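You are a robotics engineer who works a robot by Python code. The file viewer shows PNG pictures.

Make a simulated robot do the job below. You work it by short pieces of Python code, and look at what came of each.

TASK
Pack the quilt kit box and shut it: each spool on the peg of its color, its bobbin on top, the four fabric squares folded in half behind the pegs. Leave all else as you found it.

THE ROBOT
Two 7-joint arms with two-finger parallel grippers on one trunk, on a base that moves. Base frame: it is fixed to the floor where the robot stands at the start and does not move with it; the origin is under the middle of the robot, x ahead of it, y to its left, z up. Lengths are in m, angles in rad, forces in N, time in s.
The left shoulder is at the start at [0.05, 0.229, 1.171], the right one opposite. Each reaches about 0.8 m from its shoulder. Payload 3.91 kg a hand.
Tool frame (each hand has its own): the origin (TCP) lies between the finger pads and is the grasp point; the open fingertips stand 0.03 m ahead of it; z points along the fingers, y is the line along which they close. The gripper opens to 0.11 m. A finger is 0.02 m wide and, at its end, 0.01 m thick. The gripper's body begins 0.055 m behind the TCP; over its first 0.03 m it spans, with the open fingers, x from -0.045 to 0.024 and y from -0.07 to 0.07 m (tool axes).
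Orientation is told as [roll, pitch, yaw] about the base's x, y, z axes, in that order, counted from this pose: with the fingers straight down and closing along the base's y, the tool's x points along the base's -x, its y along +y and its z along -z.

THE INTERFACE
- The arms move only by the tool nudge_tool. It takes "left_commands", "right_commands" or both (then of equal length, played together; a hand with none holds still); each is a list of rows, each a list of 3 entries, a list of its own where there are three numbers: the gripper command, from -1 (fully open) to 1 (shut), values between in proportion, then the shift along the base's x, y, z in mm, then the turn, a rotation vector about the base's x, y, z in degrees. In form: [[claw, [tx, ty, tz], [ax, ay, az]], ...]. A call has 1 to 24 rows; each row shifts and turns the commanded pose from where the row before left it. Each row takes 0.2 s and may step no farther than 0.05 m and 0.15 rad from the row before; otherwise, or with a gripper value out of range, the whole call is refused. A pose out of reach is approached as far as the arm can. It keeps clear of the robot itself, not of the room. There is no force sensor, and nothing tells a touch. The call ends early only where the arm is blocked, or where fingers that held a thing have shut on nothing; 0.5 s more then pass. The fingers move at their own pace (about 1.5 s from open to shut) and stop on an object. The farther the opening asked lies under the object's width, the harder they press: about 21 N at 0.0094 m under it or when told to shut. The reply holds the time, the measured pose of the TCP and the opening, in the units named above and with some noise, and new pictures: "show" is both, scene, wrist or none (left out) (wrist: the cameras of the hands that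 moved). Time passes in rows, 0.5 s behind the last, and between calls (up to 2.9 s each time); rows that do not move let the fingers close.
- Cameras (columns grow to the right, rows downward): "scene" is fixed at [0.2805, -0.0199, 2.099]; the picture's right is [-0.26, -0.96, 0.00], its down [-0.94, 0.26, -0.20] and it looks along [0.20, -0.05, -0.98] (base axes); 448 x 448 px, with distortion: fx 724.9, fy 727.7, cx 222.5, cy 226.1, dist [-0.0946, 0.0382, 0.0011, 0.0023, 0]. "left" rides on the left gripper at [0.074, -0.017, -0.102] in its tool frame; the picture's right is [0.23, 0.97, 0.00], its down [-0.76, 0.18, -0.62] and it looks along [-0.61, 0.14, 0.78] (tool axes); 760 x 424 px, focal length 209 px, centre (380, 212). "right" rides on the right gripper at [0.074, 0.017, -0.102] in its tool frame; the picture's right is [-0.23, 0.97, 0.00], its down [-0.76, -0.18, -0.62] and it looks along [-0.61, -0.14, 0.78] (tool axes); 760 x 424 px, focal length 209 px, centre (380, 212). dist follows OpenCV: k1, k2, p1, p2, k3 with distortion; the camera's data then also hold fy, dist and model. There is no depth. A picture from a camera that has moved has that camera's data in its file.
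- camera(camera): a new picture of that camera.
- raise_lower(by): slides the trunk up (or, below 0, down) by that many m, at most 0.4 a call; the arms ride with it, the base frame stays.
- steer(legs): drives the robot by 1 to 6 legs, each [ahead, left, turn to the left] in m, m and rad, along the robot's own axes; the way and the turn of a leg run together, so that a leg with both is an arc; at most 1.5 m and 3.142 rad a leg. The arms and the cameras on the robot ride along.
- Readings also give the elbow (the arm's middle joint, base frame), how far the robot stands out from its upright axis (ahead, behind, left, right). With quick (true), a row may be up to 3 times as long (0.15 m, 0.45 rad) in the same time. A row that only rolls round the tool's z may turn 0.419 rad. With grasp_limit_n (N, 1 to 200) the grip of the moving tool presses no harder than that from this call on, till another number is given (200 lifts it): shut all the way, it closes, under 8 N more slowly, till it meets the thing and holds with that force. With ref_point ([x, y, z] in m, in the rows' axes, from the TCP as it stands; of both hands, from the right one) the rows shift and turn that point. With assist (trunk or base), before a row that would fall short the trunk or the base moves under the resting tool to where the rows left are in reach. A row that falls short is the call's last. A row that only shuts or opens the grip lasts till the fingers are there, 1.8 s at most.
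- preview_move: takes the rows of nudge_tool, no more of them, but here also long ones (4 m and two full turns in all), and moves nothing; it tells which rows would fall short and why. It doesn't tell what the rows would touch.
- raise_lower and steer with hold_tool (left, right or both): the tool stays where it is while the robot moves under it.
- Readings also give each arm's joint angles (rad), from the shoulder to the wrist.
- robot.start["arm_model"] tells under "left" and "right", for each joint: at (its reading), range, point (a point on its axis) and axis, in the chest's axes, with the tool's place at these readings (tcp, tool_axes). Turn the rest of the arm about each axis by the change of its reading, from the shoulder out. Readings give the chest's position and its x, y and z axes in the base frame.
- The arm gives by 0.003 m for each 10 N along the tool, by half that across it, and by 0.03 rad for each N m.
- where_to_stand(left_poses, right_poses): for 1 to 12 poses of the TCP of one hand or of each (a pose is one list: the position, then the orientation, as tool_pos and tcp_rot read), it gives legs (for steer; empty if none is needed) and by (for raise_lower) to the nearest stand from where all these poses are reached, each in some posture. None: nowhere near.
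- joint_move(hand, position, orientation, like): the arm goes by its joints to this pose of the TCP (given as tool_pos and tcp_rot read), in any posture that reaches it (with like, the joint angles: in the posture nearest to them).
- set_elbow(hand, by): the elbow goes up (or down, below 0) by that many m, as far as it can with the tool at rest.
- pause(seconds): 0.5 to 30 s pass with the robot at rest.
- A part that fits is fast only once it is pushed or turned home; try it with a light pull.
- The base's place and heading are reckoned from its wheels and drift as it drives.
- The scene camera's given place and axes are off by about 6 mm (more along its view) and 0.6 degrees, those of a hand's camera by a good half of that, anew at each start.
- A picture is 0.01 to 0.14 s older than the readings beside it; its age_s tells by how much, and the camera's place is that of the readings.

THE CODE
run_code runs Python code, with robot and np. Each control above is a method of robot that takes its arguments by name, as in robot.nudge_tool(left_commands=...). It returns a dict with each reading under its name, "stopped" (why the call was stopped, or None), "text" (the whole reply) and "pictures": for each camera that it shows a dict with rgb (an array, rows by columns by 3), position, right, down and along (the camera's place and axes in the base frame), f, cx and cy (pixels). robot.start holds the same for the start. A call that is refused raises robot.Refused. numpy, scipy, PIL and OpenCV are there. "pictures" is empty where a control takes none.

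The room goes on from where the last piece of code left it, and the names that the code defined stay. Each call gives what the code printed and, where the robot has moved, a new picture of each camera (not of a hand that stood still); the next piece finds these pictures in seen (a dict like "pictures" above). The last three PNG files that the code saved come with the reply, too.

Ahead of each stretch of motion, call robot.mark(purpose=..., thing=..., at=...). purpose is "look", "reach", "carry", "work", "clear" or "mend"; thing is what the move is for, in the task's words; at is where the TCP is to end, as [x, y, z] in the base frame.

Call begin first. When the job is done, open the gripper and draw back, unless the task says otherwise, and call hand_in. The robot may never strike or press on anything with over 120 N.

Request:
begin()

```text
The code runs in /workdir/runs/start0.
t: 0.0
left_tool_pos: [0.4976, 0.1117, 1.1193]
left_tcp_rot: [0.005, 0.003, -0.007]
left_gripper_width: 0.11
left_joint angles: [1.81, 0.461, -1.48, 1.447, -1.379, 1.796, -2.131]
left_elbow: [0.3278, 0.349, 1.24]
right_tool_pos: [0.342, -0.2349, 1.1814]
right_tcp_rot: [-0.002, -0.007, 0.007]
right_gripper_width: 0.11
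right_joint angles: [2.519, 0.972, -1.984, 2.04, -0.951, 1.7, -2.15]
right_elbow: [0.1671, -0.4749, 1.32]
trunk travel left (down, up): [-0.391, 0.112]
robot x, y, heading: [0.0027, -0.0009, 0.001]
stands out: [0.55, 0.3, 0.41, 0.54]
chest position: [0.0, -0.0, 1.1709]
chest axes: [[1.0, 0.0, 0.0], [0.0, 1.0, 0.0], [0.0, 0.0, 1.0]]
at 0 s; pictures: scene, right, left
```

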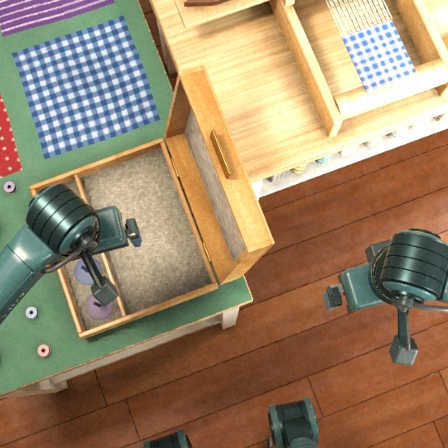

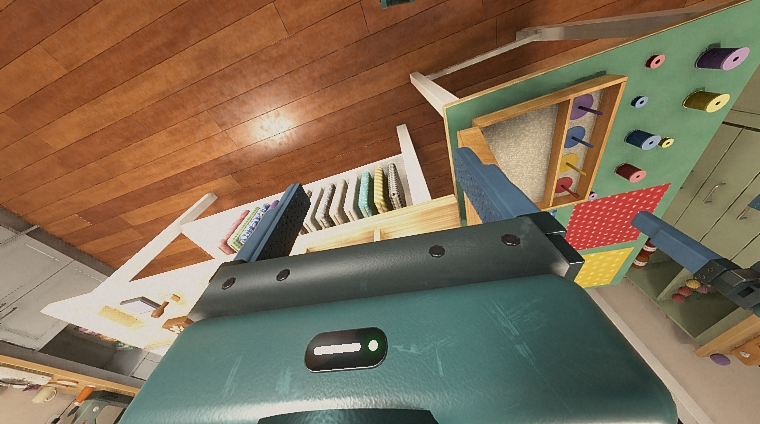

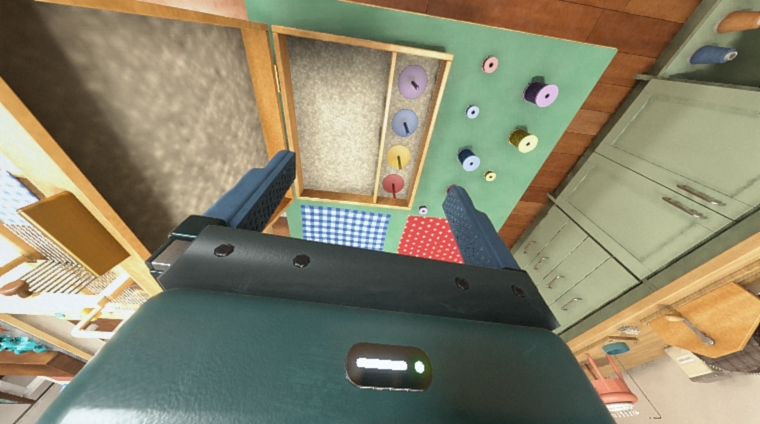

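```python
import cv2, os, json
from PIL import Image
st=robot.start
print(st.keys())
for k,v in st['pictures'].items():
    print(k,{a:(b if a!='rgb' else b.shape) for a,b in v.items()})
print(st['arm_model'])
def save(img,name,scale=1,crop=None):
    a=np.asarray(img)
    if crop is not None:
        x0,y0,x1,y1=crop; a=a[y0:y1,x0:x1]
    a=cv2.resize(a,None,fx=scale,fy=scale,interpolation=cv2.INTER_CUBIC)
    Image.fromarray(a).save(name)
save(st['pictures']['scene']['rgb'],'s.png',2.5)
save(st['pictures']['left']['rgb'],'l.png',3,(240,0,640,280))
save(st['pictures']['right']['rgb'],'r.png',3,(420,0,760,320))
```

```text
dict_keys(['stopped', 'text', 't', 'left_tool_pos', 'left_tcp_rot', 'left_gripper_width', 'left_joint angles', 'left_elbow', 'right_tool_pos', 'right_tcp_rot', 'right_gripper_width', 'right_joint angles', 'right_elbow', 'trunk travel left (down, up)', 'robot x, y, heading', 'stands out', 'chest position', 'chest axes', 'pictures', 'arm_model'])
scene {'position': array([ 0.2805, -0.0199,  2.099 ]), 'right': array([-0.2646, -0.9643,  0.    ]), 'down': array([-0.9443,  0.2591, -0.2027]), 'along': array([ 0.1955, -0.0536, -0.9792]), 'f': 724.9, 'cx': 222.5, 'cy': 226.1, 'fy': 727.7, 'dist': array([-0.0946,  0.0382,  0.0011,  0.0023,  0.    ]), 'model': 'radial', 'age_s': 0.052, 'rgb': (448, 448, 3)}
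right {'position': array([ 0.2677, -0.219 ,  1.2836]), 'right': array([ 2.206e-01,  9.754e-01, -2.000e-04]), 'down': array([ 0.7591, -0.1716,  0.6279]), 'along': array([ 0.6125, -0.1387, -0.7782]), 'f': 209.3, 'cx': 380.0, 'cy': 212.0, 'age_s': 0.045, 'rgb': (424, 760, 3)}
left {'position': array([0.4237, 0.0948, 1.2214]), 'right': array([-0.2202,  0.9755,  0.006 ]), 'down': array([0.7647, 0.1688, 0.622 ]), 'along': array([ 0.6056,  0.1416, -0.783 ]), 'f': 209.3, 'cx': 380.0, 'cy': 212.0, 'age_s': 0.055, 'rgb': (424, 760, 3)}
{'left': {'at': [1.80956, 0.46007, -1.48021, 1.44723, -1.37916, 1.79594, -2.13122], 'range': [[-1.15192, 2.96706], [-0.40143, 2.56563], [-2.56563, 2.56563], [0.03491, 2.51327], [-2.86234, 2.86234], [-2.00713, 2.00713], [-3.00197, 3.00197]], 'point': [[0.05, 0.1646, 0.0], [0.05, 0.229, 0.0], [0.131, 0.2703, 0.0197], [0.3281, 0.3488, 0.0695], [0.3935, 0.28, 0.0941], [0.498, 0.1105, 0.1384], [0.4979, 0.1108, 0.0834]], 'axis': [[0.0, -1.0, 0.0], [-0.2365, 0.0, 0.9716], [-0.8706, -0.444, -0.2119], [0.2746, -0.0811, -0.9581], [-0.5123, 0.8309, -0.2172], [0.8511, 0.525, 0.0006], [0.0028, -0.0057, 1.0]], 'slides': [False, False, False, False, False, False, False], 'tcp': [0.4975, 0.1116, -0.0516], 'tool_axes': [[-1.0, 0.0078, 0.0028], [0.0078, 1.0, 0.0057], [-0.0028, 0.0057, -1.0]]}, 'right': {'at': [2.51921, 0.97162, -1.98514, 2.03977, -0.95155, 1.70047, -2.14955], 'range': [[-1.15192, 2.96706], [-0.40143, 2.56563], [-2.56563, 2.56563], [0.03491, 2.51327], [-2.86234, 2.86234], [-2.00713, 2.00713], [-3.00197, 3.00197]], 'point': [[0.05, -0.1646, 0.0], [0.05, -0.229, 0.0], [0.0806, -0.3058, 0.0426], [0.1673, -0.4747, 0.1496], [0.2316, -0.4047, 0.1739], [0.341, -0.2346, 0.2007], [0.3413, -0.2347, 0.1457]], 'axis': [[0.0, -1.0, 0.0], [0.8125, 0.0, -0.583], [0.3288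, -0.8258, 0.4582], [-0.5499, 0.2271, 0.8038], [0.5363, 0.8337, 0.1314], [-0.8406, 0.5417, -0.006], [0.0062, -0.0015, -1.0]], 'slides': [False, False, False, False, False, False, False], 'tcp': [0.3422, -0.2349, 0.0107], 'tool_axes': [[-1.0, -0.0064, -0.0062], [-0.0064, 1.0, -0.0015], [0.0062, -0.0015, -1.0]]}}
at 0 s; pictures: s.png, l.png, r.png
```

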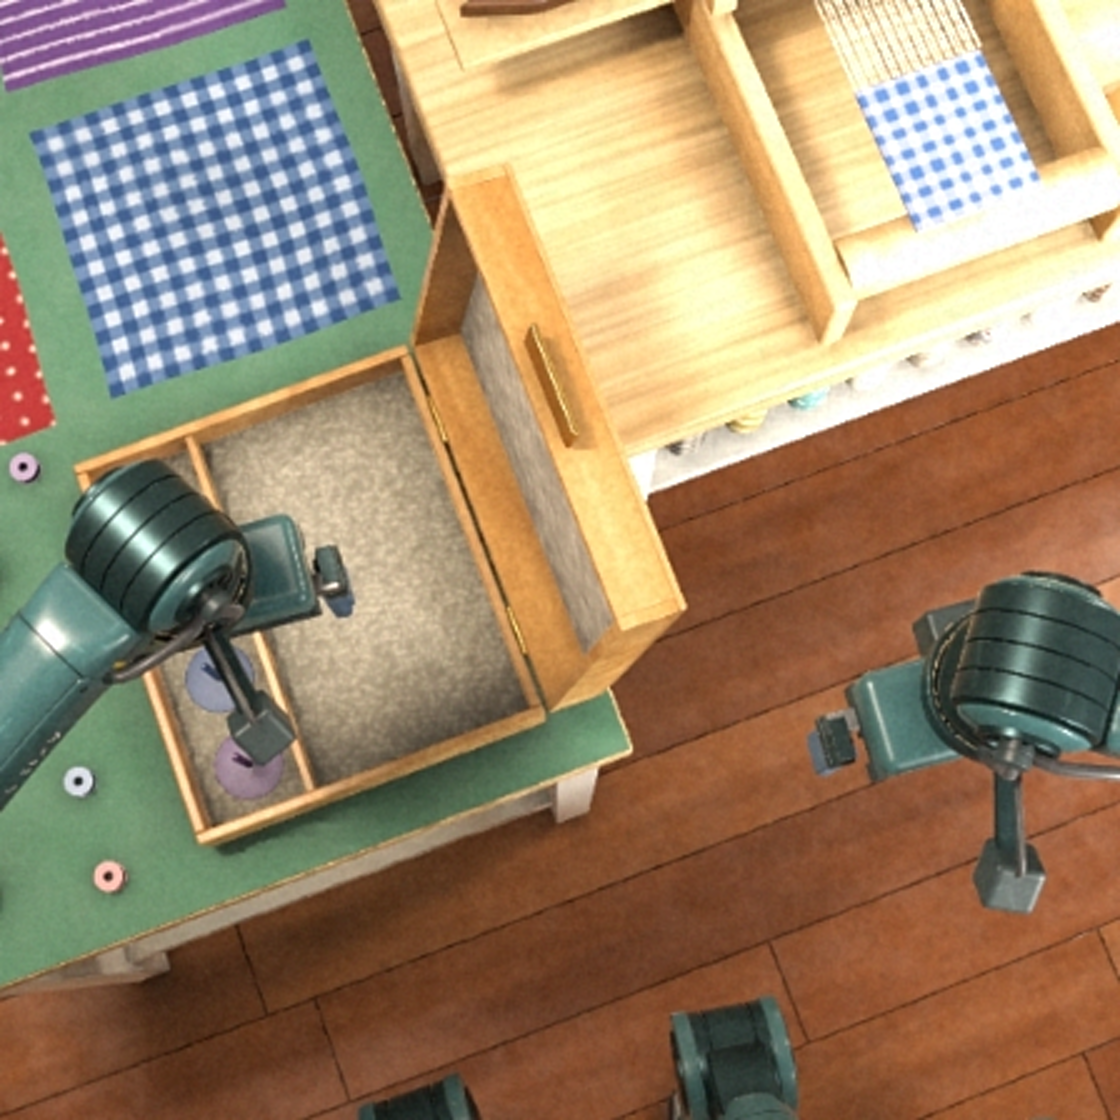

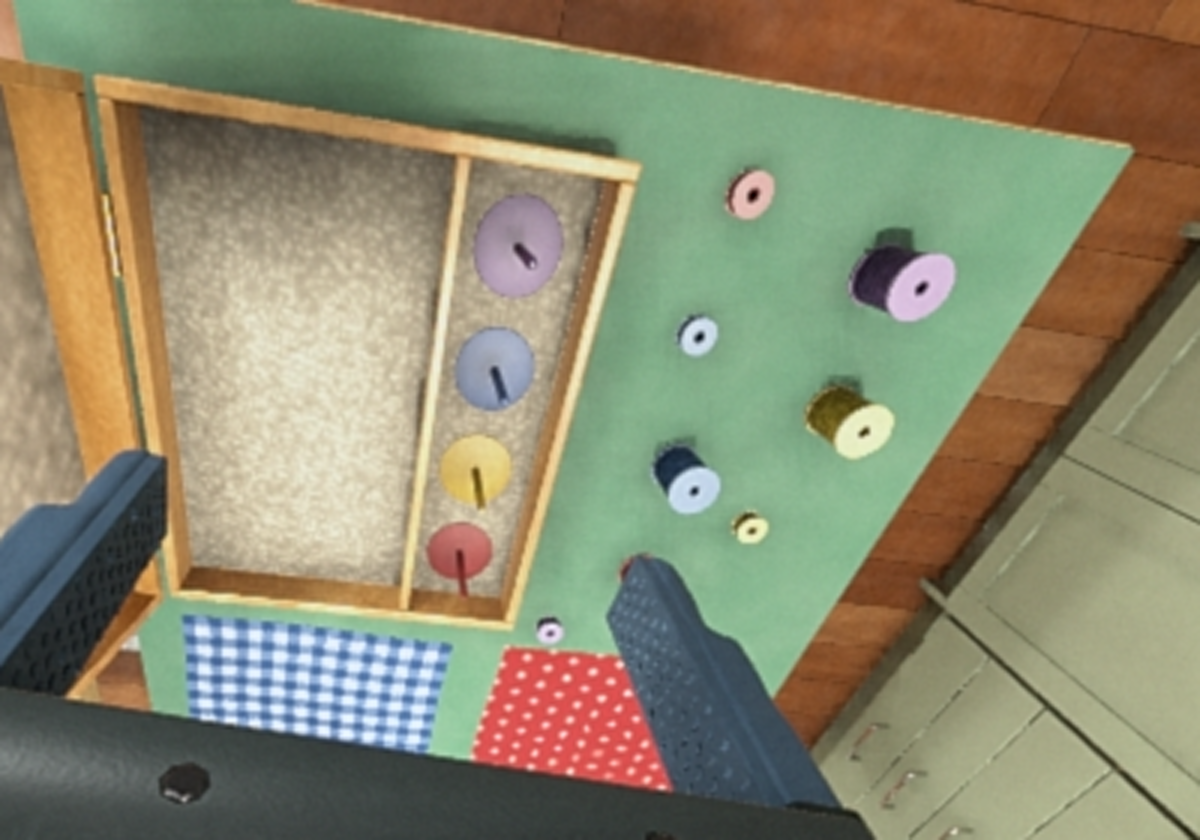

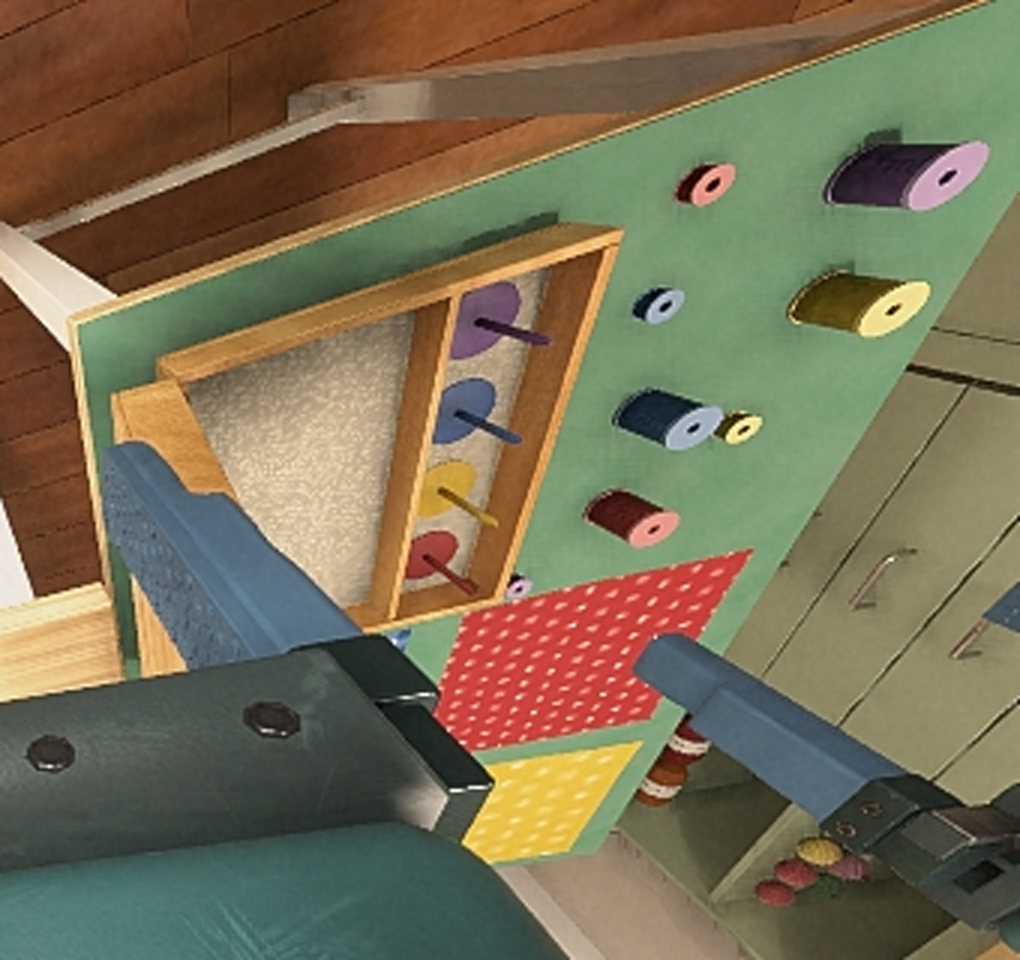

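```python
def KD(p):
    K=np.array([[p['f'],0,p['cx']],[0,p.get('fy',p['f']),p['cy']],[0,0,1.]])
    return K, np.array(p.get('dist',np.zeros(5)),float)
def Rm(p):
    R=np.stack([p['right'],p['down'],p['along']],1).astype(float)
    u,s,vt=np.linalg.svd(R); return u@vt
def ray(p,uv):
    K,D=KD(p)
    n=cv2.undistortPoints(np.array([[uv]],float),K,D)[0,0]
    d=Rm(p)@np.array([n[0],n[1],1.]); return np.array(p['position'],float), d/np.linalg.norm(d)
def onz(p,uv,z):
    o,d=ray(p,uv); return o+d*(z-o[2])/d[2]
def proj(p,X):
    K,D=KD(p); X=np.atleast_2d(np.array(X,float))
    c=(X-p['position'])@Rm(p)
    uv,_=cv2.projectPoints(c,np.zeros(3),np.zeros(3),K,D); return uv[:,0,:].squeeze()
def tri(obs):
    A=np.zeros((3,3));b=np.zeros(3); rs=[]
    for p,uv in obs:
        o,d=ray(p,uv); M=np.eye(3)-np.outer(d,d); A+=M;b+=M@o; rs.append((o,d))
    X=np.linalg.solve(A,b)
    return X,[np.linalg.norm(np.cross(X-o,d)) for o,d in rs]
np.set_printoptions(precision=4,suppress=True)
P0=st['pictures']; S,L,R=P0['scene'],P0['left'],P0['right']
s=lambda x,y:((x+.5)/2.5-.5,(y+.5)/2.5-.5)
l=lambda x,y:(240+(x+.5)/3-.5,(y+.5)/3-.5)
r=lambda x,y:(420+(x+.5)/3-.5,(y+.5)/3-.5)
pts={
'bob red':[(S,s(109,876)),(L,l(753,195)),(R,r(712,186))],
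'bob blue':[(S,s(78,781)),(L,l(699,337)),(R,r(664,305))],
'bob purple':[(S,s(23,467)),(L,l(550,632)),(R,r(518,588))],
'bob yellow':[(L,l(751,529)),(R,r(743,429))],
'sp purple':[(L,l(921,288)),(R,r(948,177))],
'sp yellow':[(L,l(864,432)),(R,r(893,310))],
'sp blue':[(L,l(694,491)),(R,r(694,428))],
'box near-left top':[(S,s(199,842)),(L,l(640,165)),(R,r(623,232))],
'box far-left top':[(S,s(76,467)),(L,l(513,629)),(R,r(503,602))],
'box near-right top':[(S,s(546,718)),(L,l(96,77)),(R,r(158,358))],
'box far-right top':[(S,s(408,347)),(L,l(170,596))],
'table near right':[(S,s(632,752)),(R,r(72,320))],
'peg purple base':[(L,l(519,247)),(R,r(479,322))],
'peg purple top':[(L,l(532,264)),(R,r(547,341))],
'peg blue base':[(L,l(496,370)),(R,r(459,413))],
'peg blue top':[(L,l(503,400)),(R,r(518,439))],
'peg yel base':[(L,l(476,470)),(R,r(442,490))],
'peg yel top':[(L,l(481,505)),(R,r(495,523))],
'peg red base':[(L,l(460,552)),(R,r(427,559))],
'peg red top':[(L,l(464,594)),(R,r(474,591))],
'blue fab nl':[(S,s(111,397)),(L,l(452,645))],
'blue fab nr':[(S,s(401,298)),(L,l(183,615))],
'red fab nr':[(S,s(55,425)),(L,l(506,647)),(R,r(462,615))],
}
for k,o in pts.items():
    X,e=tri(o); print(k,X,np.round(e,4))
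```

```text
bob red [0.4071 0.2765 0.8067] [0.0011 0.0016 0.0006]
bob blue [0.478  0.2835 0.8062] [0.0012 0.0013 0.0012]
bob purple [0.7125 0.2726 0.8118] [0.002  0.0004 0.0021]
bob yellow [0.5895 0.3872 0.8075] [0.0015 0.0015]
sp purple [0.4253 0.3811 0.8314] [0.0003 0.0003]
sp yellow [0.5026 0.403  0.8315] [0.0009 0.0009]
sp blue [0.56   0.3134 0.8382] [0.0013 0.0013]
box near-left top [0.4103 0.2019 0.8413] [0.0005 0.0011 0.001 ]
box far-left top [0.6899 0.2273 0.8492] [0.002  0.0008 0.0012]
box near-right top [ 0.4329 -0.0565  0.8196] [0.0032 0.0032 0.0018]
box far-right top [ 0.7177 -0.0255  0.8425] [0.0018 0.0018]
table near right [ 0.3974 -0.1087  0.7957] [0.0027 0.0027]
peg purple base [0.4584 0.161  0.8099] [0.0008 0.0008]
peg purple top [0.4582 0.161  0.8654] [0.0003 0.0003]
peg blue base [0.5237 0.1676 0.8115] [0.0005 0.0005]
peg blue top [0.5232 0.1666 0.8672] [0.001 0.001]
peg yel base [0.5882 0.173  0.8142] [0. 0.]
peg yel top [0.5858 0.171  0.8724] [0.0001 0.0001]
peg red base [0.6519 0.1778 0.8185] [0.0011 0.0011]
peg red top [0.651  0.1784 0.8716] [0.0007 0.0007]
blue fab nl [0.7543 0.1993 0.7978] [0.0004 0.0004]
blue fab nr [ 0.7737 -0.0304  0.7936] [0.0015 0.0015]
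red fab nr [0.7429 0.2442 0.8021] [0.0004 0.0005 0.0001]
at 0 s; pictures: none, as the robot has not moved
```

```python
def topview(p,z,xr,yr,res):
    xs=np.arange(xr[1],xr[0],-res); ys=np.arange(yr[1],yr[0],-res)
    X,Y=np.meshgrid(xs,ys,indexing='ij')
    W=np.stack([X,Y,np.full_like(X,z)],-1).reshape(-1,3)
    c=(W-p['position'])@Rm(p)
    K,D=KD(p)
    x=c[:,0]/c[:,2];y=c[:,1]/c[:,2]; r2=x*x+y*y
    k1,k2,p1,p2,k3=D
    rad=1+k1*r2+k2*r2**2+k3*r2**3
    xd=x*rad+2*p1*x*y+p2*(r2+2*x*x); yd=y*rad+p1*(r2+2*y*y)+2*p2*x*y
    u=K[0,0]*xd+K[0,2]; v=K[1,1]*yd+K[1,2]
    u[c[:,2]<0.01]=-10
    return cv2.remap(p['rgb'],u.reshape(X.shape).astype(np.float32),v.reshape(X.shape).astype(np.float32),cv2.INTER_CUBIC)
def grid(im,xr,yr,res,step):
    im=im.copy()
    for x in np.arange(np.ceil(xr[0]/step)*step,xr[1],step):
        rr=int(round((xr[1]-x)/res)); cv2.line(im,(0,rr),(12,rr),(255,255,0),1); cv2.putText(im,'%.2f'%x,(14,rr+4),0,.4,(255,255,0),1)
        for y in np.arange(np.ceil(yr[0]/step)*step,yr[1],step):
            cc=int(round((yr[1]-y)/res)); cv2.drawMarker(im,(cc,rr),(255,255,0),0,5,1)
    for y in np.arange(np.ceil(yr[0]/step)*step,yr[1],step):
        cc=int(round((yr[1]-y)/res)); cv2.putText(im,'%.2f'%y,(cc-14,12),0,.4,(255,255,0),1)
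    return im
xr,yr=(0.2,1.5),(-0.3,0.7)
Image.fromarray(np.hstack([grid(topview(p,0.797,xr,yr,0.002),xr,yr,0.002,0.1) for p in (S,L,R)])).save('a.png')
xr,yr=(-0.6,2.8),(-1.,2.4)
Image.fromarray(np.hstack([grid(topview(p,0.0,xr,yr,0.005),xr,yr,0.005,0.2) for p in (L,R)])).save('b.png')
save(L['rgb'],'l.png',2)
```

```text
at 0 s; pictures: a.png, b.png, l.png
```

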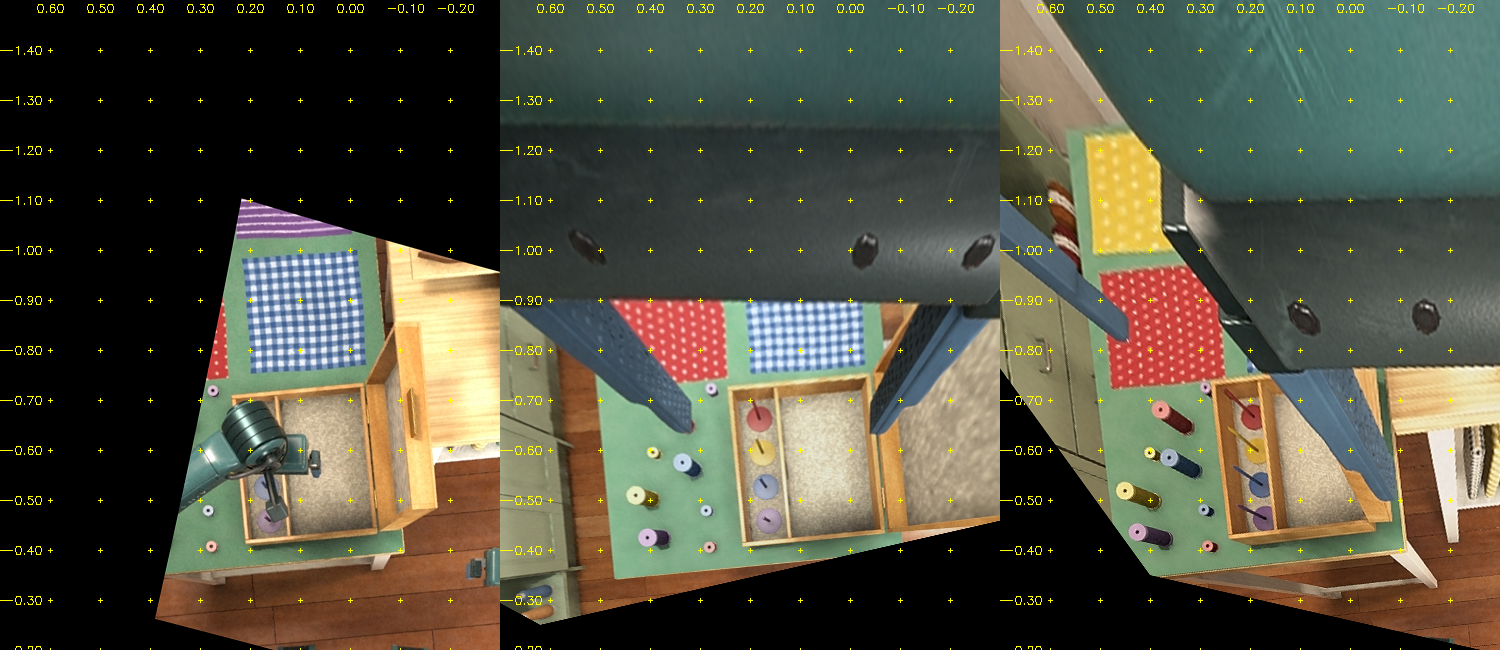

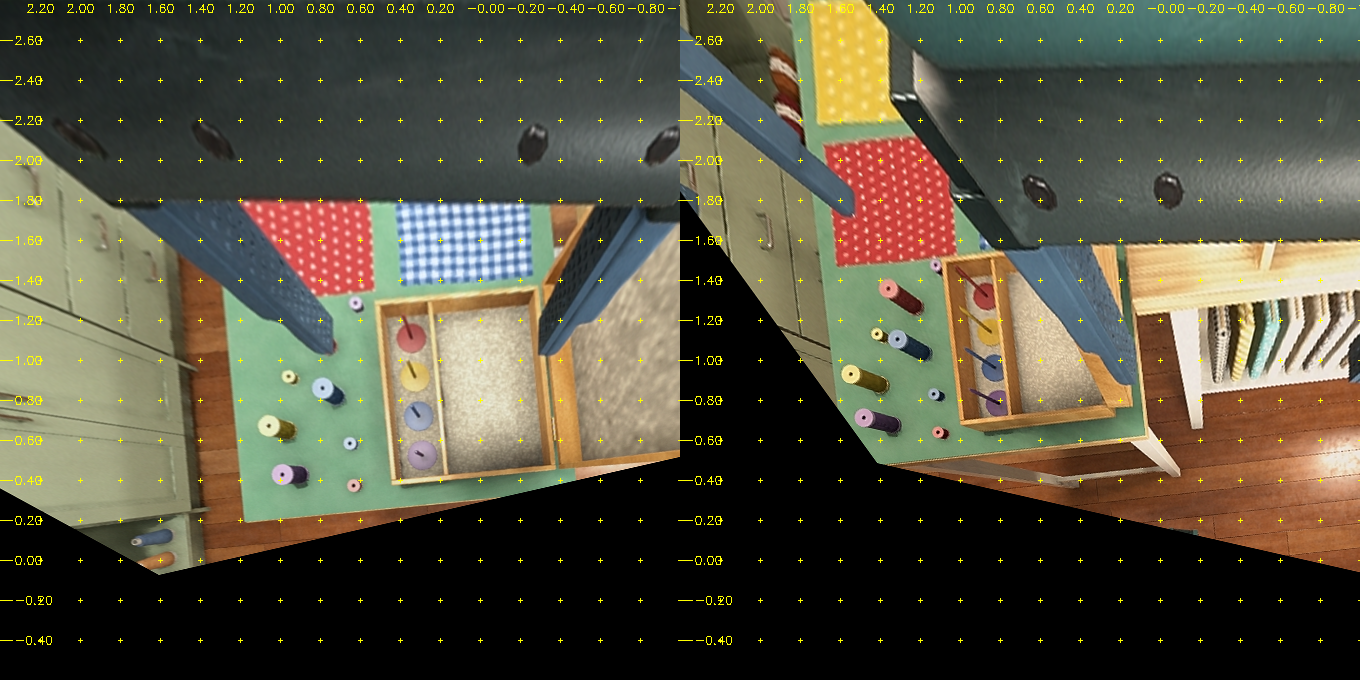

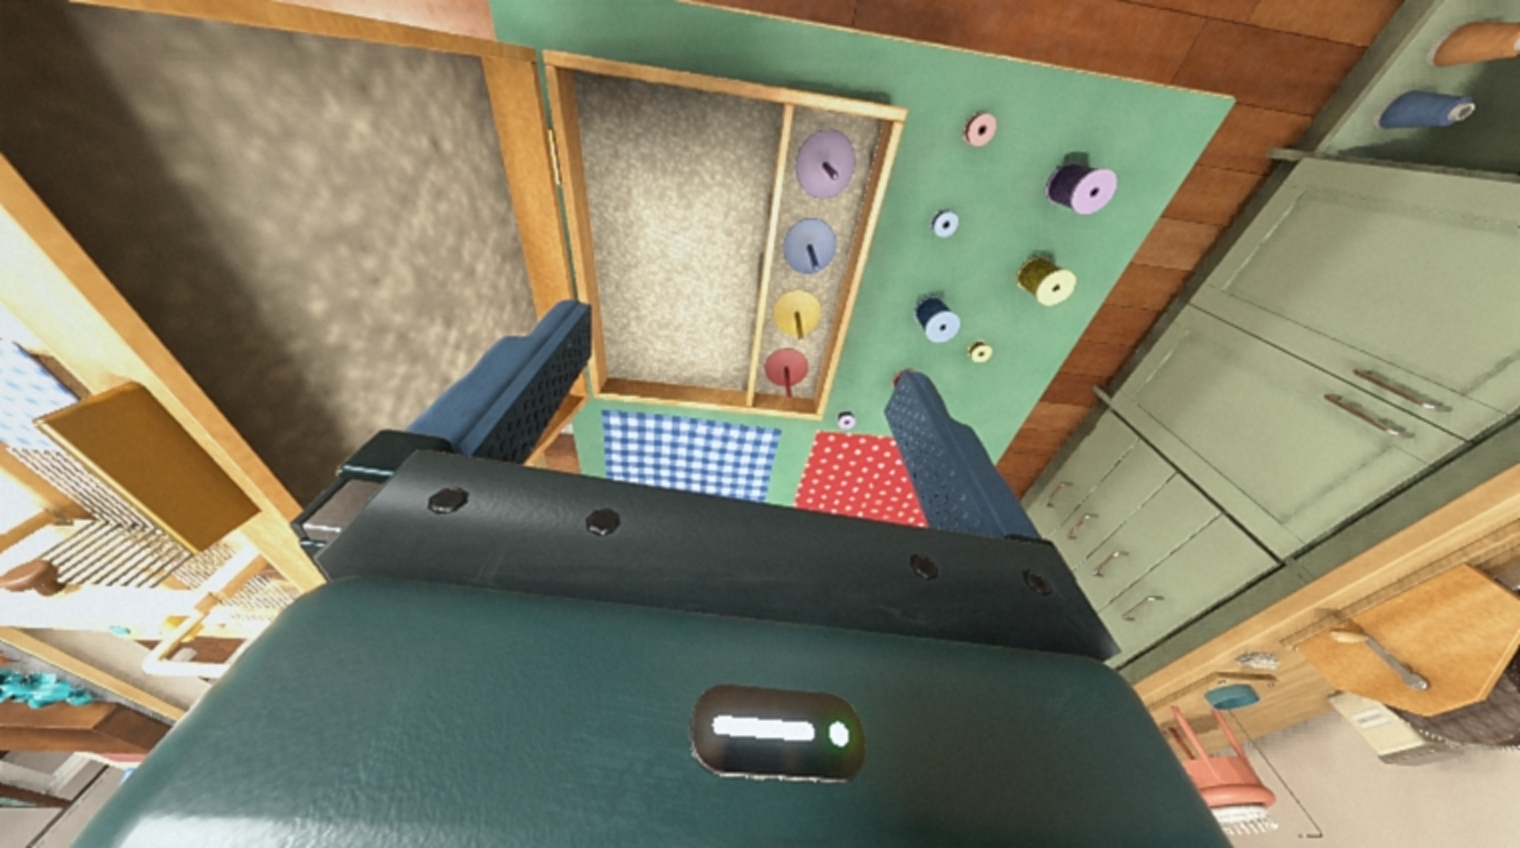

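```python
from scipy.spatial.transform import Rotation as Rot
from scipy.optimize import least_squares
R0=np.diag([-1.,1,-1])
def rpy2R(a): return Rot.from_euler('xyz',a).as_matrix()@R0
def R2rpy(M): return Rot.from_matrix(M@R0.T).as_euler('xyz')
AM=st['arm_model']
def fk(h,q):
    m=AM[h]; T=np.eye(4); pts=[]
    for i in range(7):
        a=np.array(m['axis'][i]);a=a/np.linalg.norm(a);p=np.array(m['point'][i])
        pts.append(T[:3,:3]@p+T[:3,3])
        Ri=Rot.from_rotvec(a*(q[i]-m['at'][i])).as_matrix(); Ti=np.eye(4);Ti[:3,:3]=Ri;Ti[:3,3]=p-Ri@p
        T=T@Ti
    return T[:3,:3]@np.array(m['tcp'])+T[:3,3], T[:3,:3]@np.array(m['tool_axes']).T, np.array(pts)
for h in('left','right'):
    print(h,fk(h,st[h+'_joint angles'])[:2], rpy2R(st[h+'_tcp_rot']))
    p=P0[h]; Rt=rpy2R(st[h+'_tcp_rot']); print('cam in tool',Rt.T@(p['position']-st[h+'_tool_pos']),Rt.T@Rm(p))
for uv in [(447,180),(510,167),(685,607),(622,630),(533,327),(573,445)]:
    print(uv,[onz(S,s(*uv),z) for z in (1.08,1.1,1.13)])
# finger tips in the pictures
ims=[]
for h in('left','right'):
    p=P0[h]; Rt=rpy2R(st[h+'_tcp_rot']); t=np.array(st[h+'_tool_pos'])
    im=cv2.resize(p['rgb'],None,fx=4,fy=4,interpolation=cv2.INTER_CUBIC)
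    for sy in(-1,1):
        for sx in(-1,1):
            for yy in(0.055,0.065):
                uv=proj(p,t+Rt@np.array([0.01*sx,sy*yy,0.03])); cv2.circle(im,(int((uv[0]+.5)*4),int((uv[1]+.5)*4)),3,(255,0,0),-1)
    ims.append(im[500:1000,880:2200])
Image.fromarray(np.vstack(ims)).save('a.png')
print(robot.preview_move(left_commands=[[0,[215,160,-290],[0,0,95]]])['text'])
```

```text
left (array([ 0.4976,  0.112 , -0.0513]), array([[-1.    ,  0.0065, -0.0025],
       [ 0.0065,  1.    ,  0.0052],
       [ 0.0024,  0.0052, -1.    ]])) [[-1.     0.007 -0.003]
 [ 0.007  1.     0.005]
 [ 0.003  0.005 -1.   ]]
cam in tool [ 0.0741 -0.0169 -0.102 ] [[ 0.2271 -0.7616 -0.607 ]
 [ 0.9739  0.1773  0.1419]
 [-0.0005 -0.6234  0.7819]]
right (array([ 0.3421, -0.2347,  0.0109]), array([[-1.    , -0.0074,  0.0067],
       [-0.0074,  1.    , -0.0002],
       [-0.0067, -0.0003, -1.    ]])) [[-1.    -0.007  0.007]
 [-0.007  1.    -0.002]
 [-0.007 -0.002 -1.   ]]
cam in tool [ 0.0735  0.0162 -0.1027] [[-0.2274 -0.7623 -0.606 ]
 [ 0.9738 -0.1781 -0.1414]
 [-0.0002 -0.6223  0.7828]]
(447, 180) [array([ 0.7303, -0.0743,  1.08  ]), array([ 0.7215, -0.0732,  1.1   ]), array([ 0.7082, -0.0716,  1.13  ])]
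(510, 167) [array([ 0.7283, -0.1131,  1.08  ]), array([ 0.7195, -0.1113,  1.1   ]), array([ 0.7063, -0.1086,  1.13  ])]
(685, 607) [array([ 0.4416, -0.1399,  1.08  ]), array([ 0.4384, -0.1376,  1.1   ]), array([ 0.4337, -0.134 ,  1.13  ])]
(622, 630) [array([ 0.4383, -0.1016,  1.08  ]), array([ 0.4352, -0.1   ,  1.1   ]), array([ 0.4306, -0.0976,  1.13  ])]
(533, 327) [array([ 0.6264, -0.1   ,  1.08  ]), array([ 0.6196, -0.0985,  1.1   ]), array([ 0.6094, -0.0961,  1.13  ])]
(573, 445) [array([ 0.5506, -0.1037,  1.08  ]), array([ 0.5453, -0.102 ,  1.1   ]), array([ 0.5374, -0.0995,  1.13  ])]
left hand would fall short: row 1 (row 1: the arm is stretched; short by 0.104 m and 0.436 rad; no clear posture reaches the last pose from here; it does with the base 0.1 m ahead and 0.0 to the left and the trunk moved by -0.15; with assist the robot looks for a place from which the rows are in reach)
at 0 s; pictures: scene, a.png
```

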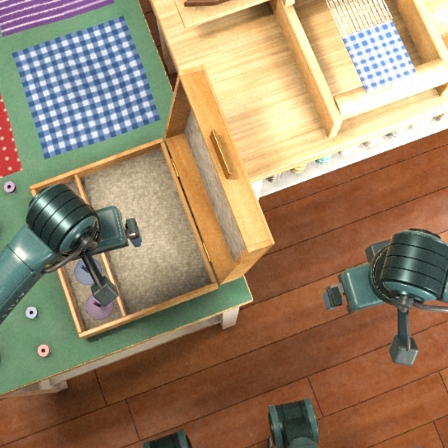

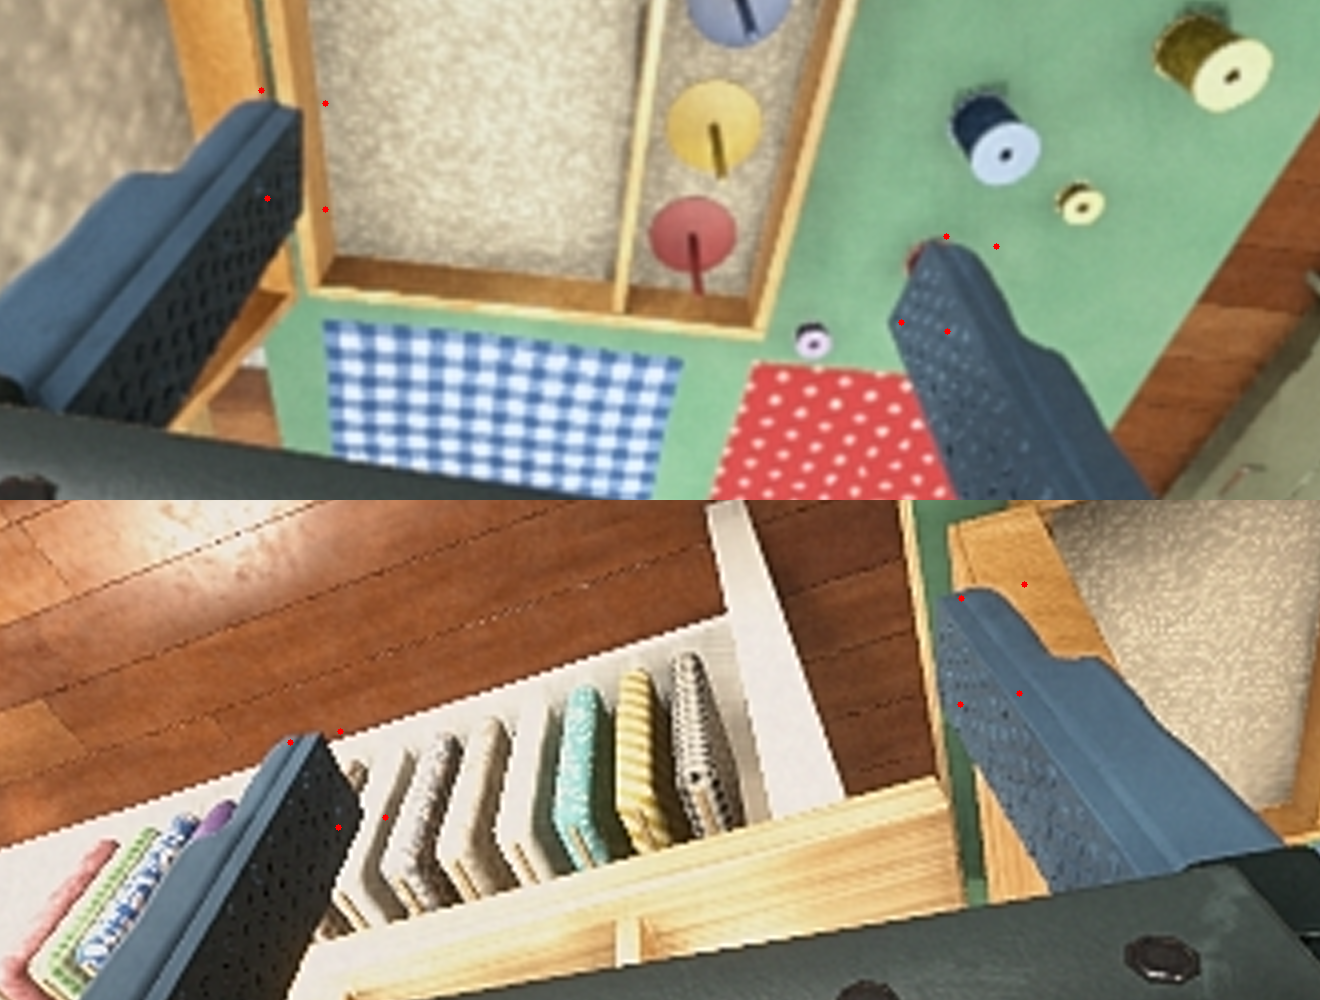

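```python
LOG=[]
def snap(cam,n=4,tag=''):
    rs=[robot.camera(camera=cam) for i in range(n)]
    ps=[r_['pictures'][cam] for r_ in rs]
    p=dict(ps[-1]); p['rgb']=np.clip(np.mean([q['rgb'].astype(float) for q in ps],0)+.5,0,255).astype(np.uint8)
    for k in('position','right','down','along'): p[k]=np.mean([q[k] for q in ps],0)
    p['cam']=cam;p['tag']=tag
    r_=rs[-1]
    if cam!='scene' and cam+'_tool_pos' in r_:
        p['tp']=np.mean([q[cam+'_tool_pos'] for q in rs],0)
        p['tR']=Rot.from_matrix([rpy2R(q[cam+'_tcp_rot']) for q in rs]).mean().as_matrix()
        p['w']=np.mean([q[cam+'_gripper_width'] for q in rs])
    p['read']={k:v for k,v in r_.items() if k not in('pictures',)}
    LOG.append(p); return p
a=snap('left',6,'start'); print(a['read']['text'])
b=snap('right',6,'start'); c=snap('scene',6,'start')
print(a.keys())
robot.mark(purpose='reach',thing='red spool',at=[0.638,0.112,1.119])
r_=robot.steer(legs=[[0.14,0,0]]); print(r_['text'])
print({k:v for k,v in r_['pictures']['scene'].items() if k!='rgb'})
```

```text
taken
dict_keys(['position', 'right', 'down', 'along', 'f', 'cx', 'cy', 'age_s', 'rgb', 'cam', 'tag', 'read'])
t: 5.7
left_tool_pos: [0.6092, 0.1119, 1.1191]
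left_tcp_rot: [0.005, 0.003, -0.007]
left_gripper_width: 0.11
left_joint angles: [1.81, 0.461, -1.48, 1.447, -1.379, 1.796, -2.131]
left_elbow: [0.44, 0.349, 1.2399]
right_tool_pos: [0.4537, -0.2344, 1.1814]
right_tcp_rot: [-0.002, -0.007, 0.007]
right_gripper_width: 0.11
right_joint angles: [2.519, 0.972, -1.984, 2.04, -0.951, 1.7, -2.15]
right_elbow: [0.2789, -0.4739, 1.3201]
trunk travel left (down, up): [-0.391, 0.112]
robot x, y, heading: [0.1124, 0.003, 0.003]
stands out: [0.55, 0.3, 0.41, 0.54]
chest position: [0.1117, 0.0005, 1.1708]
chest axes: [[1.0, 0.0, 0.0], [0.0, 1.0, 0.0], [0.0, 0.0, 1.0]]
stopped in leg 1: the robot was blocked (the scanner: something stands in the base's way); the commanded pose is now the measured one
{'position': array([ 0.2805, -0.0199,  2.099 ]), 'right': array([-0.2646, -0.9643,  0.    ]), 'down': array([-0.9443,  0.2591, -0.2027]), 'along': array([ 0.1955, -0.0536, -0.9792]), 'f': 724.9, 'cx': 222.5, 'cy': 226.1, 'fy': 727.7, 'dist': array([-0.0946,  0.0382,  0.0011,  0.0023,  0.    ]), 'model': 'radial', 'age_s': 0.037}
at 6 s; pictures: scene, right, left
```

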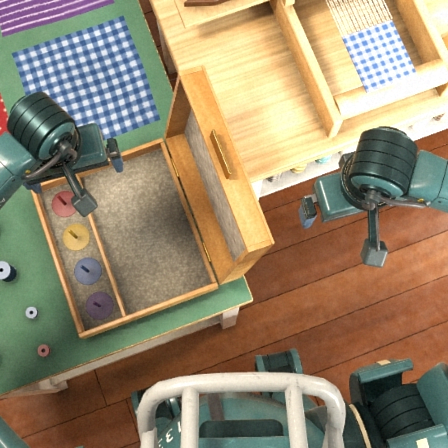

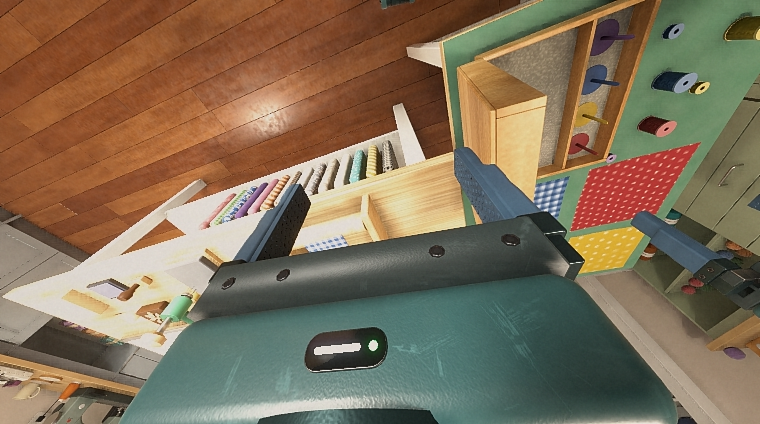

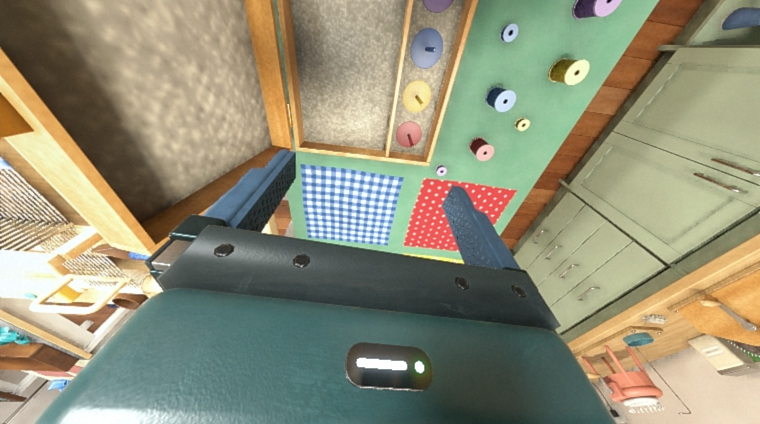

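```python
from scipy.spatial.transform import Slerp
a=snap('left',6,'p1'); b=snap('right',6,'p1'); c=snap('scene',6,'p1')
last=r_
CMD={h:dict(p=np.array(last[h+'_tool_pos'],float),R=rpy2R(last[h+'_tcp_rot']),w=0.11) for h in('left','right')}
def resync(r_):
    for h in('left','right'):
        CMD[h]['p']=np.array(r_[h+'_tool_pos'],float); CMD[h]['R']=rpy2R(r_[h+'_tcp_rot'])
def Ryaw(deg,tilt=None):
    M=Rot.from_euler('z',deg,degrees=True).as_matrix()@R0
    if tilt is not None: M=Rot.from_rotvec(np.radians(tilt)).as_matrix()@M
    return M
def g_of(w): return float(np.clip(1-2*w/0.11,-1,1))
def dense(h,wps,blend):
    P=[CMD[h]['p']];Rs=[CMD[h]['R']];W=[CMD[h]['w']]
    for w in wps:
        P.append(np.array(w.get('p',P[-1]),float));Rs.append(w.get('R',Rs[-1]));W.append(w.get('w',W[-1]))
    n=len(P)-1; t=np.linspace(0,n,n*200+1); P=np.array(P)
    pos=np.stack([np.interp(t,np.arange(n+1),P[:,i]) for i in range(3)],1)
    for k in range(1,n):
        b=wps[k-1].get('b',blend)
        l0=np.linalg.norm(P[k]-P[k-1]);l1=np.linalg.norm(P[k+1]-P[k])
        if b<=0 or l0<1e-5 or l1<1e-5: continue
        f0=min(.5,b/l0);f1=min(.5,b/l1)
        A=P[k]+(P[k-1]-P[k])*f0;B=P[k]+(P[k+1]-P[k])*f1
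        m=(t>=k-f0)&(t<=k+f1); u=((t[m]-(k-f0))/(f0+f1))[:,None]
        pos[m]=(1-u)**2*A+2*u*(1-u)*P[k]+u*u*B
    rot=Slerp(np.arange(n+1),Rot.from_matrix(np.array(Rs)))(t)
    seg=np.minimum(np.floor(t[:-1]+1e-9).astype(int),n-1)
    return t,pos,rot,np.interp(t,np.arange(n+1),W),seg
def plan(left=None,right=None,v=0.04,wv=0.13,blend=0.03,hold=0):
    hs={h:w for h,w in(('left',left),('right',right)) if w}
    D={h:dense(h,w,blend) for h,w in hs.items()}
    cost=None
    for h,(t,pos,rot,W,seg) in D.items():
        vs=np.array([w.get('v',v) for w in hs[h]])[seg]
        c=np.maximum(np.linalg.norm(np.diff(pos,axis=0),axis=1)/vs,(rot[1:]*rot[:-1].inv()).magnitude()/wv)
        c=np.maximum(c,np.abs(np.diff(W))/0.02)
        cost=c if cost is None else np.maximum(cost,c)
    s_=np.r_[0,np.cumsum(cost+1e-9)]; T=s_[-1]
    N=max(1,int(np.ceil(T+1.0))) if T>1.0 else 1
    wgt=np.ones(N)
    if N>=3: wgt[0]=wgt[-1]=.5
    ss=np.cumsum(wgt)/wgt.sum()*T
    idx=np.clip(np.searchsorted(s_,ss-1e-9),0,len(s_)-1); idx[-1]=len(s_)-1
    out={};ends={}
    for h,(t,pos,rot,W,seg) in D.items():
        rows=[];pp=pos[0];rr=rot[0];ends[h]=[]
        for i in list(idx)+[idx[-1]]*hold:
            rows.append([g_of(W[i]),[float(x) for x in (pos[i]-pp)*1000],[float(x) for x in np.degrees((rot[i]*rr.inv()).as_rotvec())]])
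            pp=pos[i];rr=rot[i];ends[h].append((pos[i].copy(),rot[i].as_matrix(),float(W[i])))
        out[h+'_commands']=rows
    return out,ends
def brief(r_,hs):
    for h in hs:
        p=np.array(r_[h+'_tool_pos']); e=Rot.from_matrix(rpy2R(r_[h+'_tcp_rot'])@CMD[h]['R'].T).as_rotvec()
        print(h,'t',r_['t'],'pos',p,'err mm',np.round((p-CMD[h]['p'])*1000,1),'rot err deg',np.round(np.degrees(e),2),'w',r_[h+'_gripper_width'],'q',r_[h+'_joint angles'],'elb',r_[h+'_elbow'],'chest z',r_['chest position'][2])
    if r_['stopped']: print('STOPPED',r_['stopped'])
def go(left=None,right=None,extra={},check=True,**kw):
    global last
    out,ends=plan(left,right,**kw); N=len(next(iter(out.values())))
    for i in range(0,N,24):
        o={k:v[i:i+24] for k,v in out.items()}
        if check:
            tx=robot.preview_move(**o)['text']
            if 'fall short' in tx and 'would fall short' in tx: print('PREVIEW',tx); raise RuntimeError('short')
        last=robot.nudge_tool(**o,**extra)
        for h in ends:
            p,M,w=ends[h][min(i+23,N-1)]; CMD[h].update(p=p,R=M,w=w)
        if last['stopped']:
            brief(last,ends); print(last['text']); resync(last); raise RuntimeError('stopped')
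    print('rows',N); brief(last,ends); return last
def pv(h,wps):
    p=CMD[h]['p'];M=CMD[h]['R'];rows=[]
    for w in wps:
        q=np.array(w.get('p',p),float);N=w.get('R',M)
        rows.append([0,[float(x) for x in (q-p)*1000],[float(x) for x in np.degrees(Rot.from_matrix(N@M.T).as_rotvec())]]);p=q;M=N
    return rows
RY=Ryaw(95)
print(robot.preview_move(left_commands=pv('left',[dict(p=[.635,.33,.93],R=RY),dict(p=[.635,.33,.85]),dict(p=[.65,.18,.95]),dict(p=[.65,.18,.85]),dict(p=[.7125,.27,.83]),dict(p=[.407,.277,.83]),dict(p=[.425,.381,.83]),dict(p=[.458,.16,.95]),dict(p=[.458,.16,.85])]))['text'])
save(a['rgb'],'l.png',3,(260,0,640,260)); save(c['rgb'],'s.png',4,(0,120,270,400))
```

```text
every row is in reach
at 6 s; pictures: scene, l.png, s.png
```

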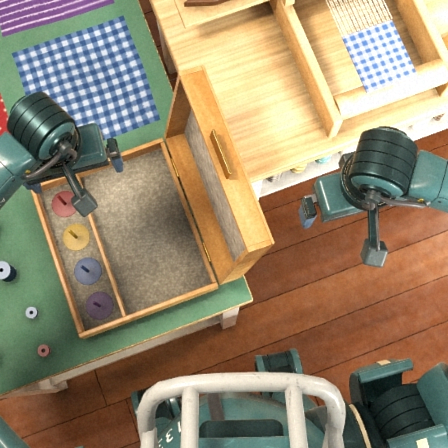

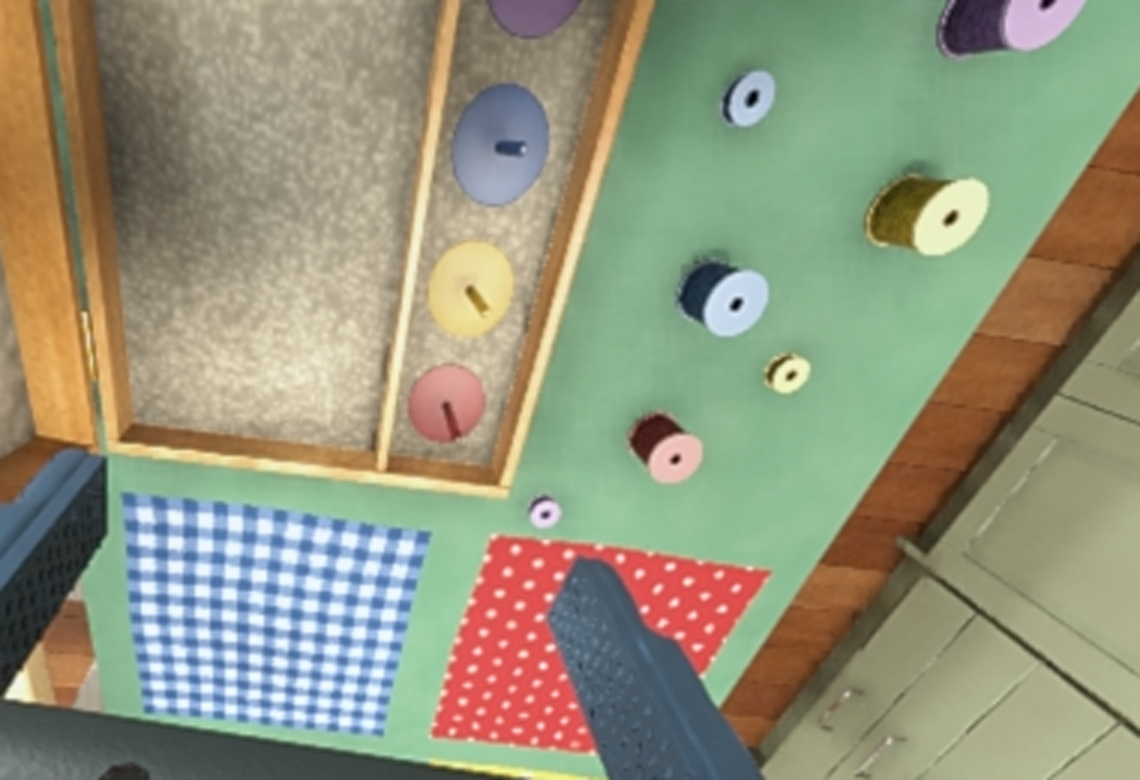

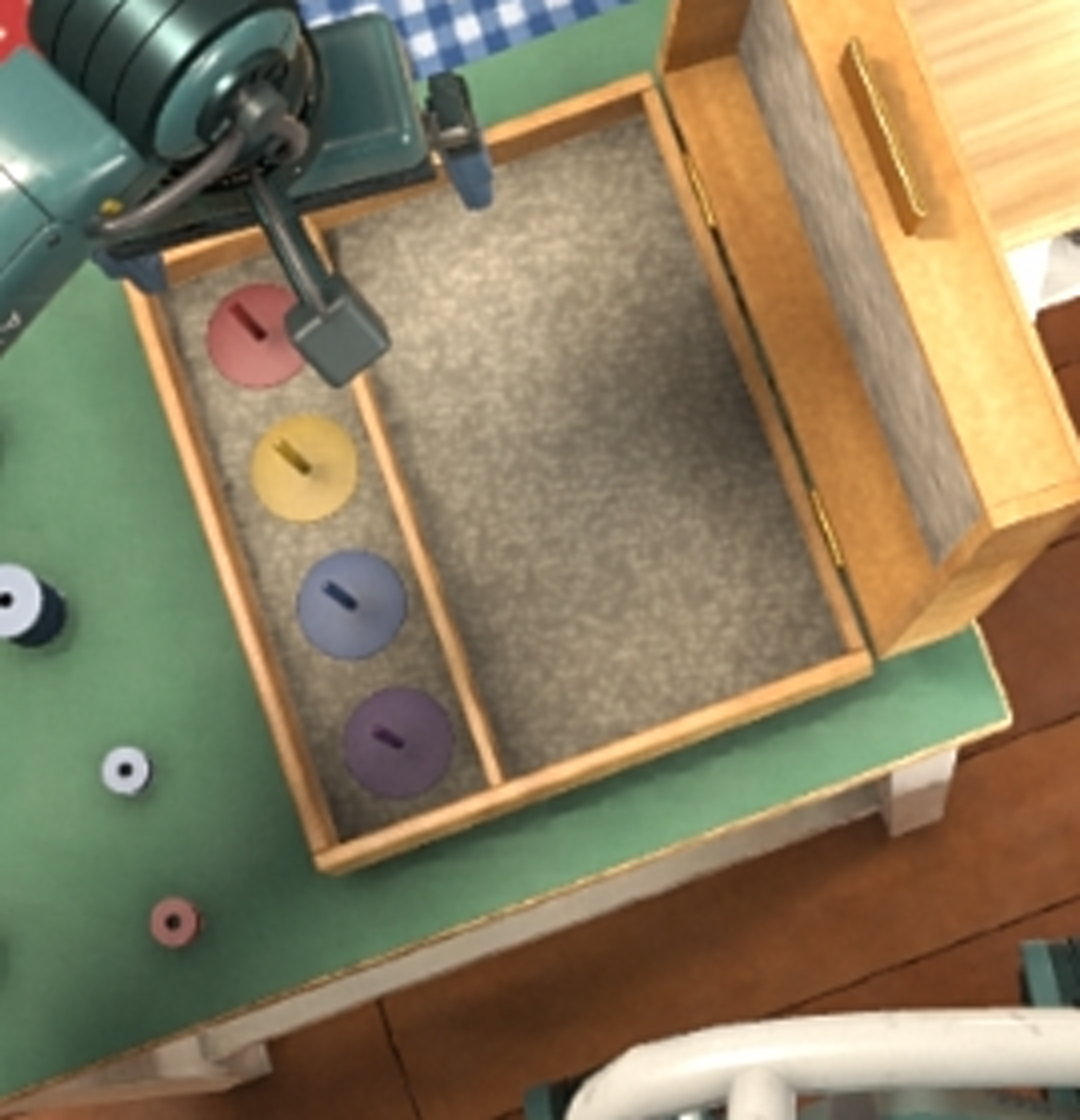

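```python
L1=a
X=onz(L1,(260+674.5/3-.5,459.5/3-.5),0.837); print(X)
robot.mark(purpose='reach',thing='red spool',at=[float(X[0]),float(X[1]),0.85])
go(left=[dict(p=[0.625,0.235,1.0],R=RY,w=0.06)])
L2=snap('left',6,'in1'); save(L2['rgb'],'l.png',2)
```

```text
[0.6476 0.3285 0.837 ]
rows 14
left t 9.2 pos [0.6252 0.235  1.0007] err mm [0.2 0.  0.7] rot err deg [-0.01  0.11 -0.  ] w 0.0588 q [1.656, 0.77, -1.632, 1.548, -1.508, 1.571, -0.707] elb [0.3968, 0.431, 1.1899] chest z 1.1707
at 9 s; pictures: scene, left, l.png
```

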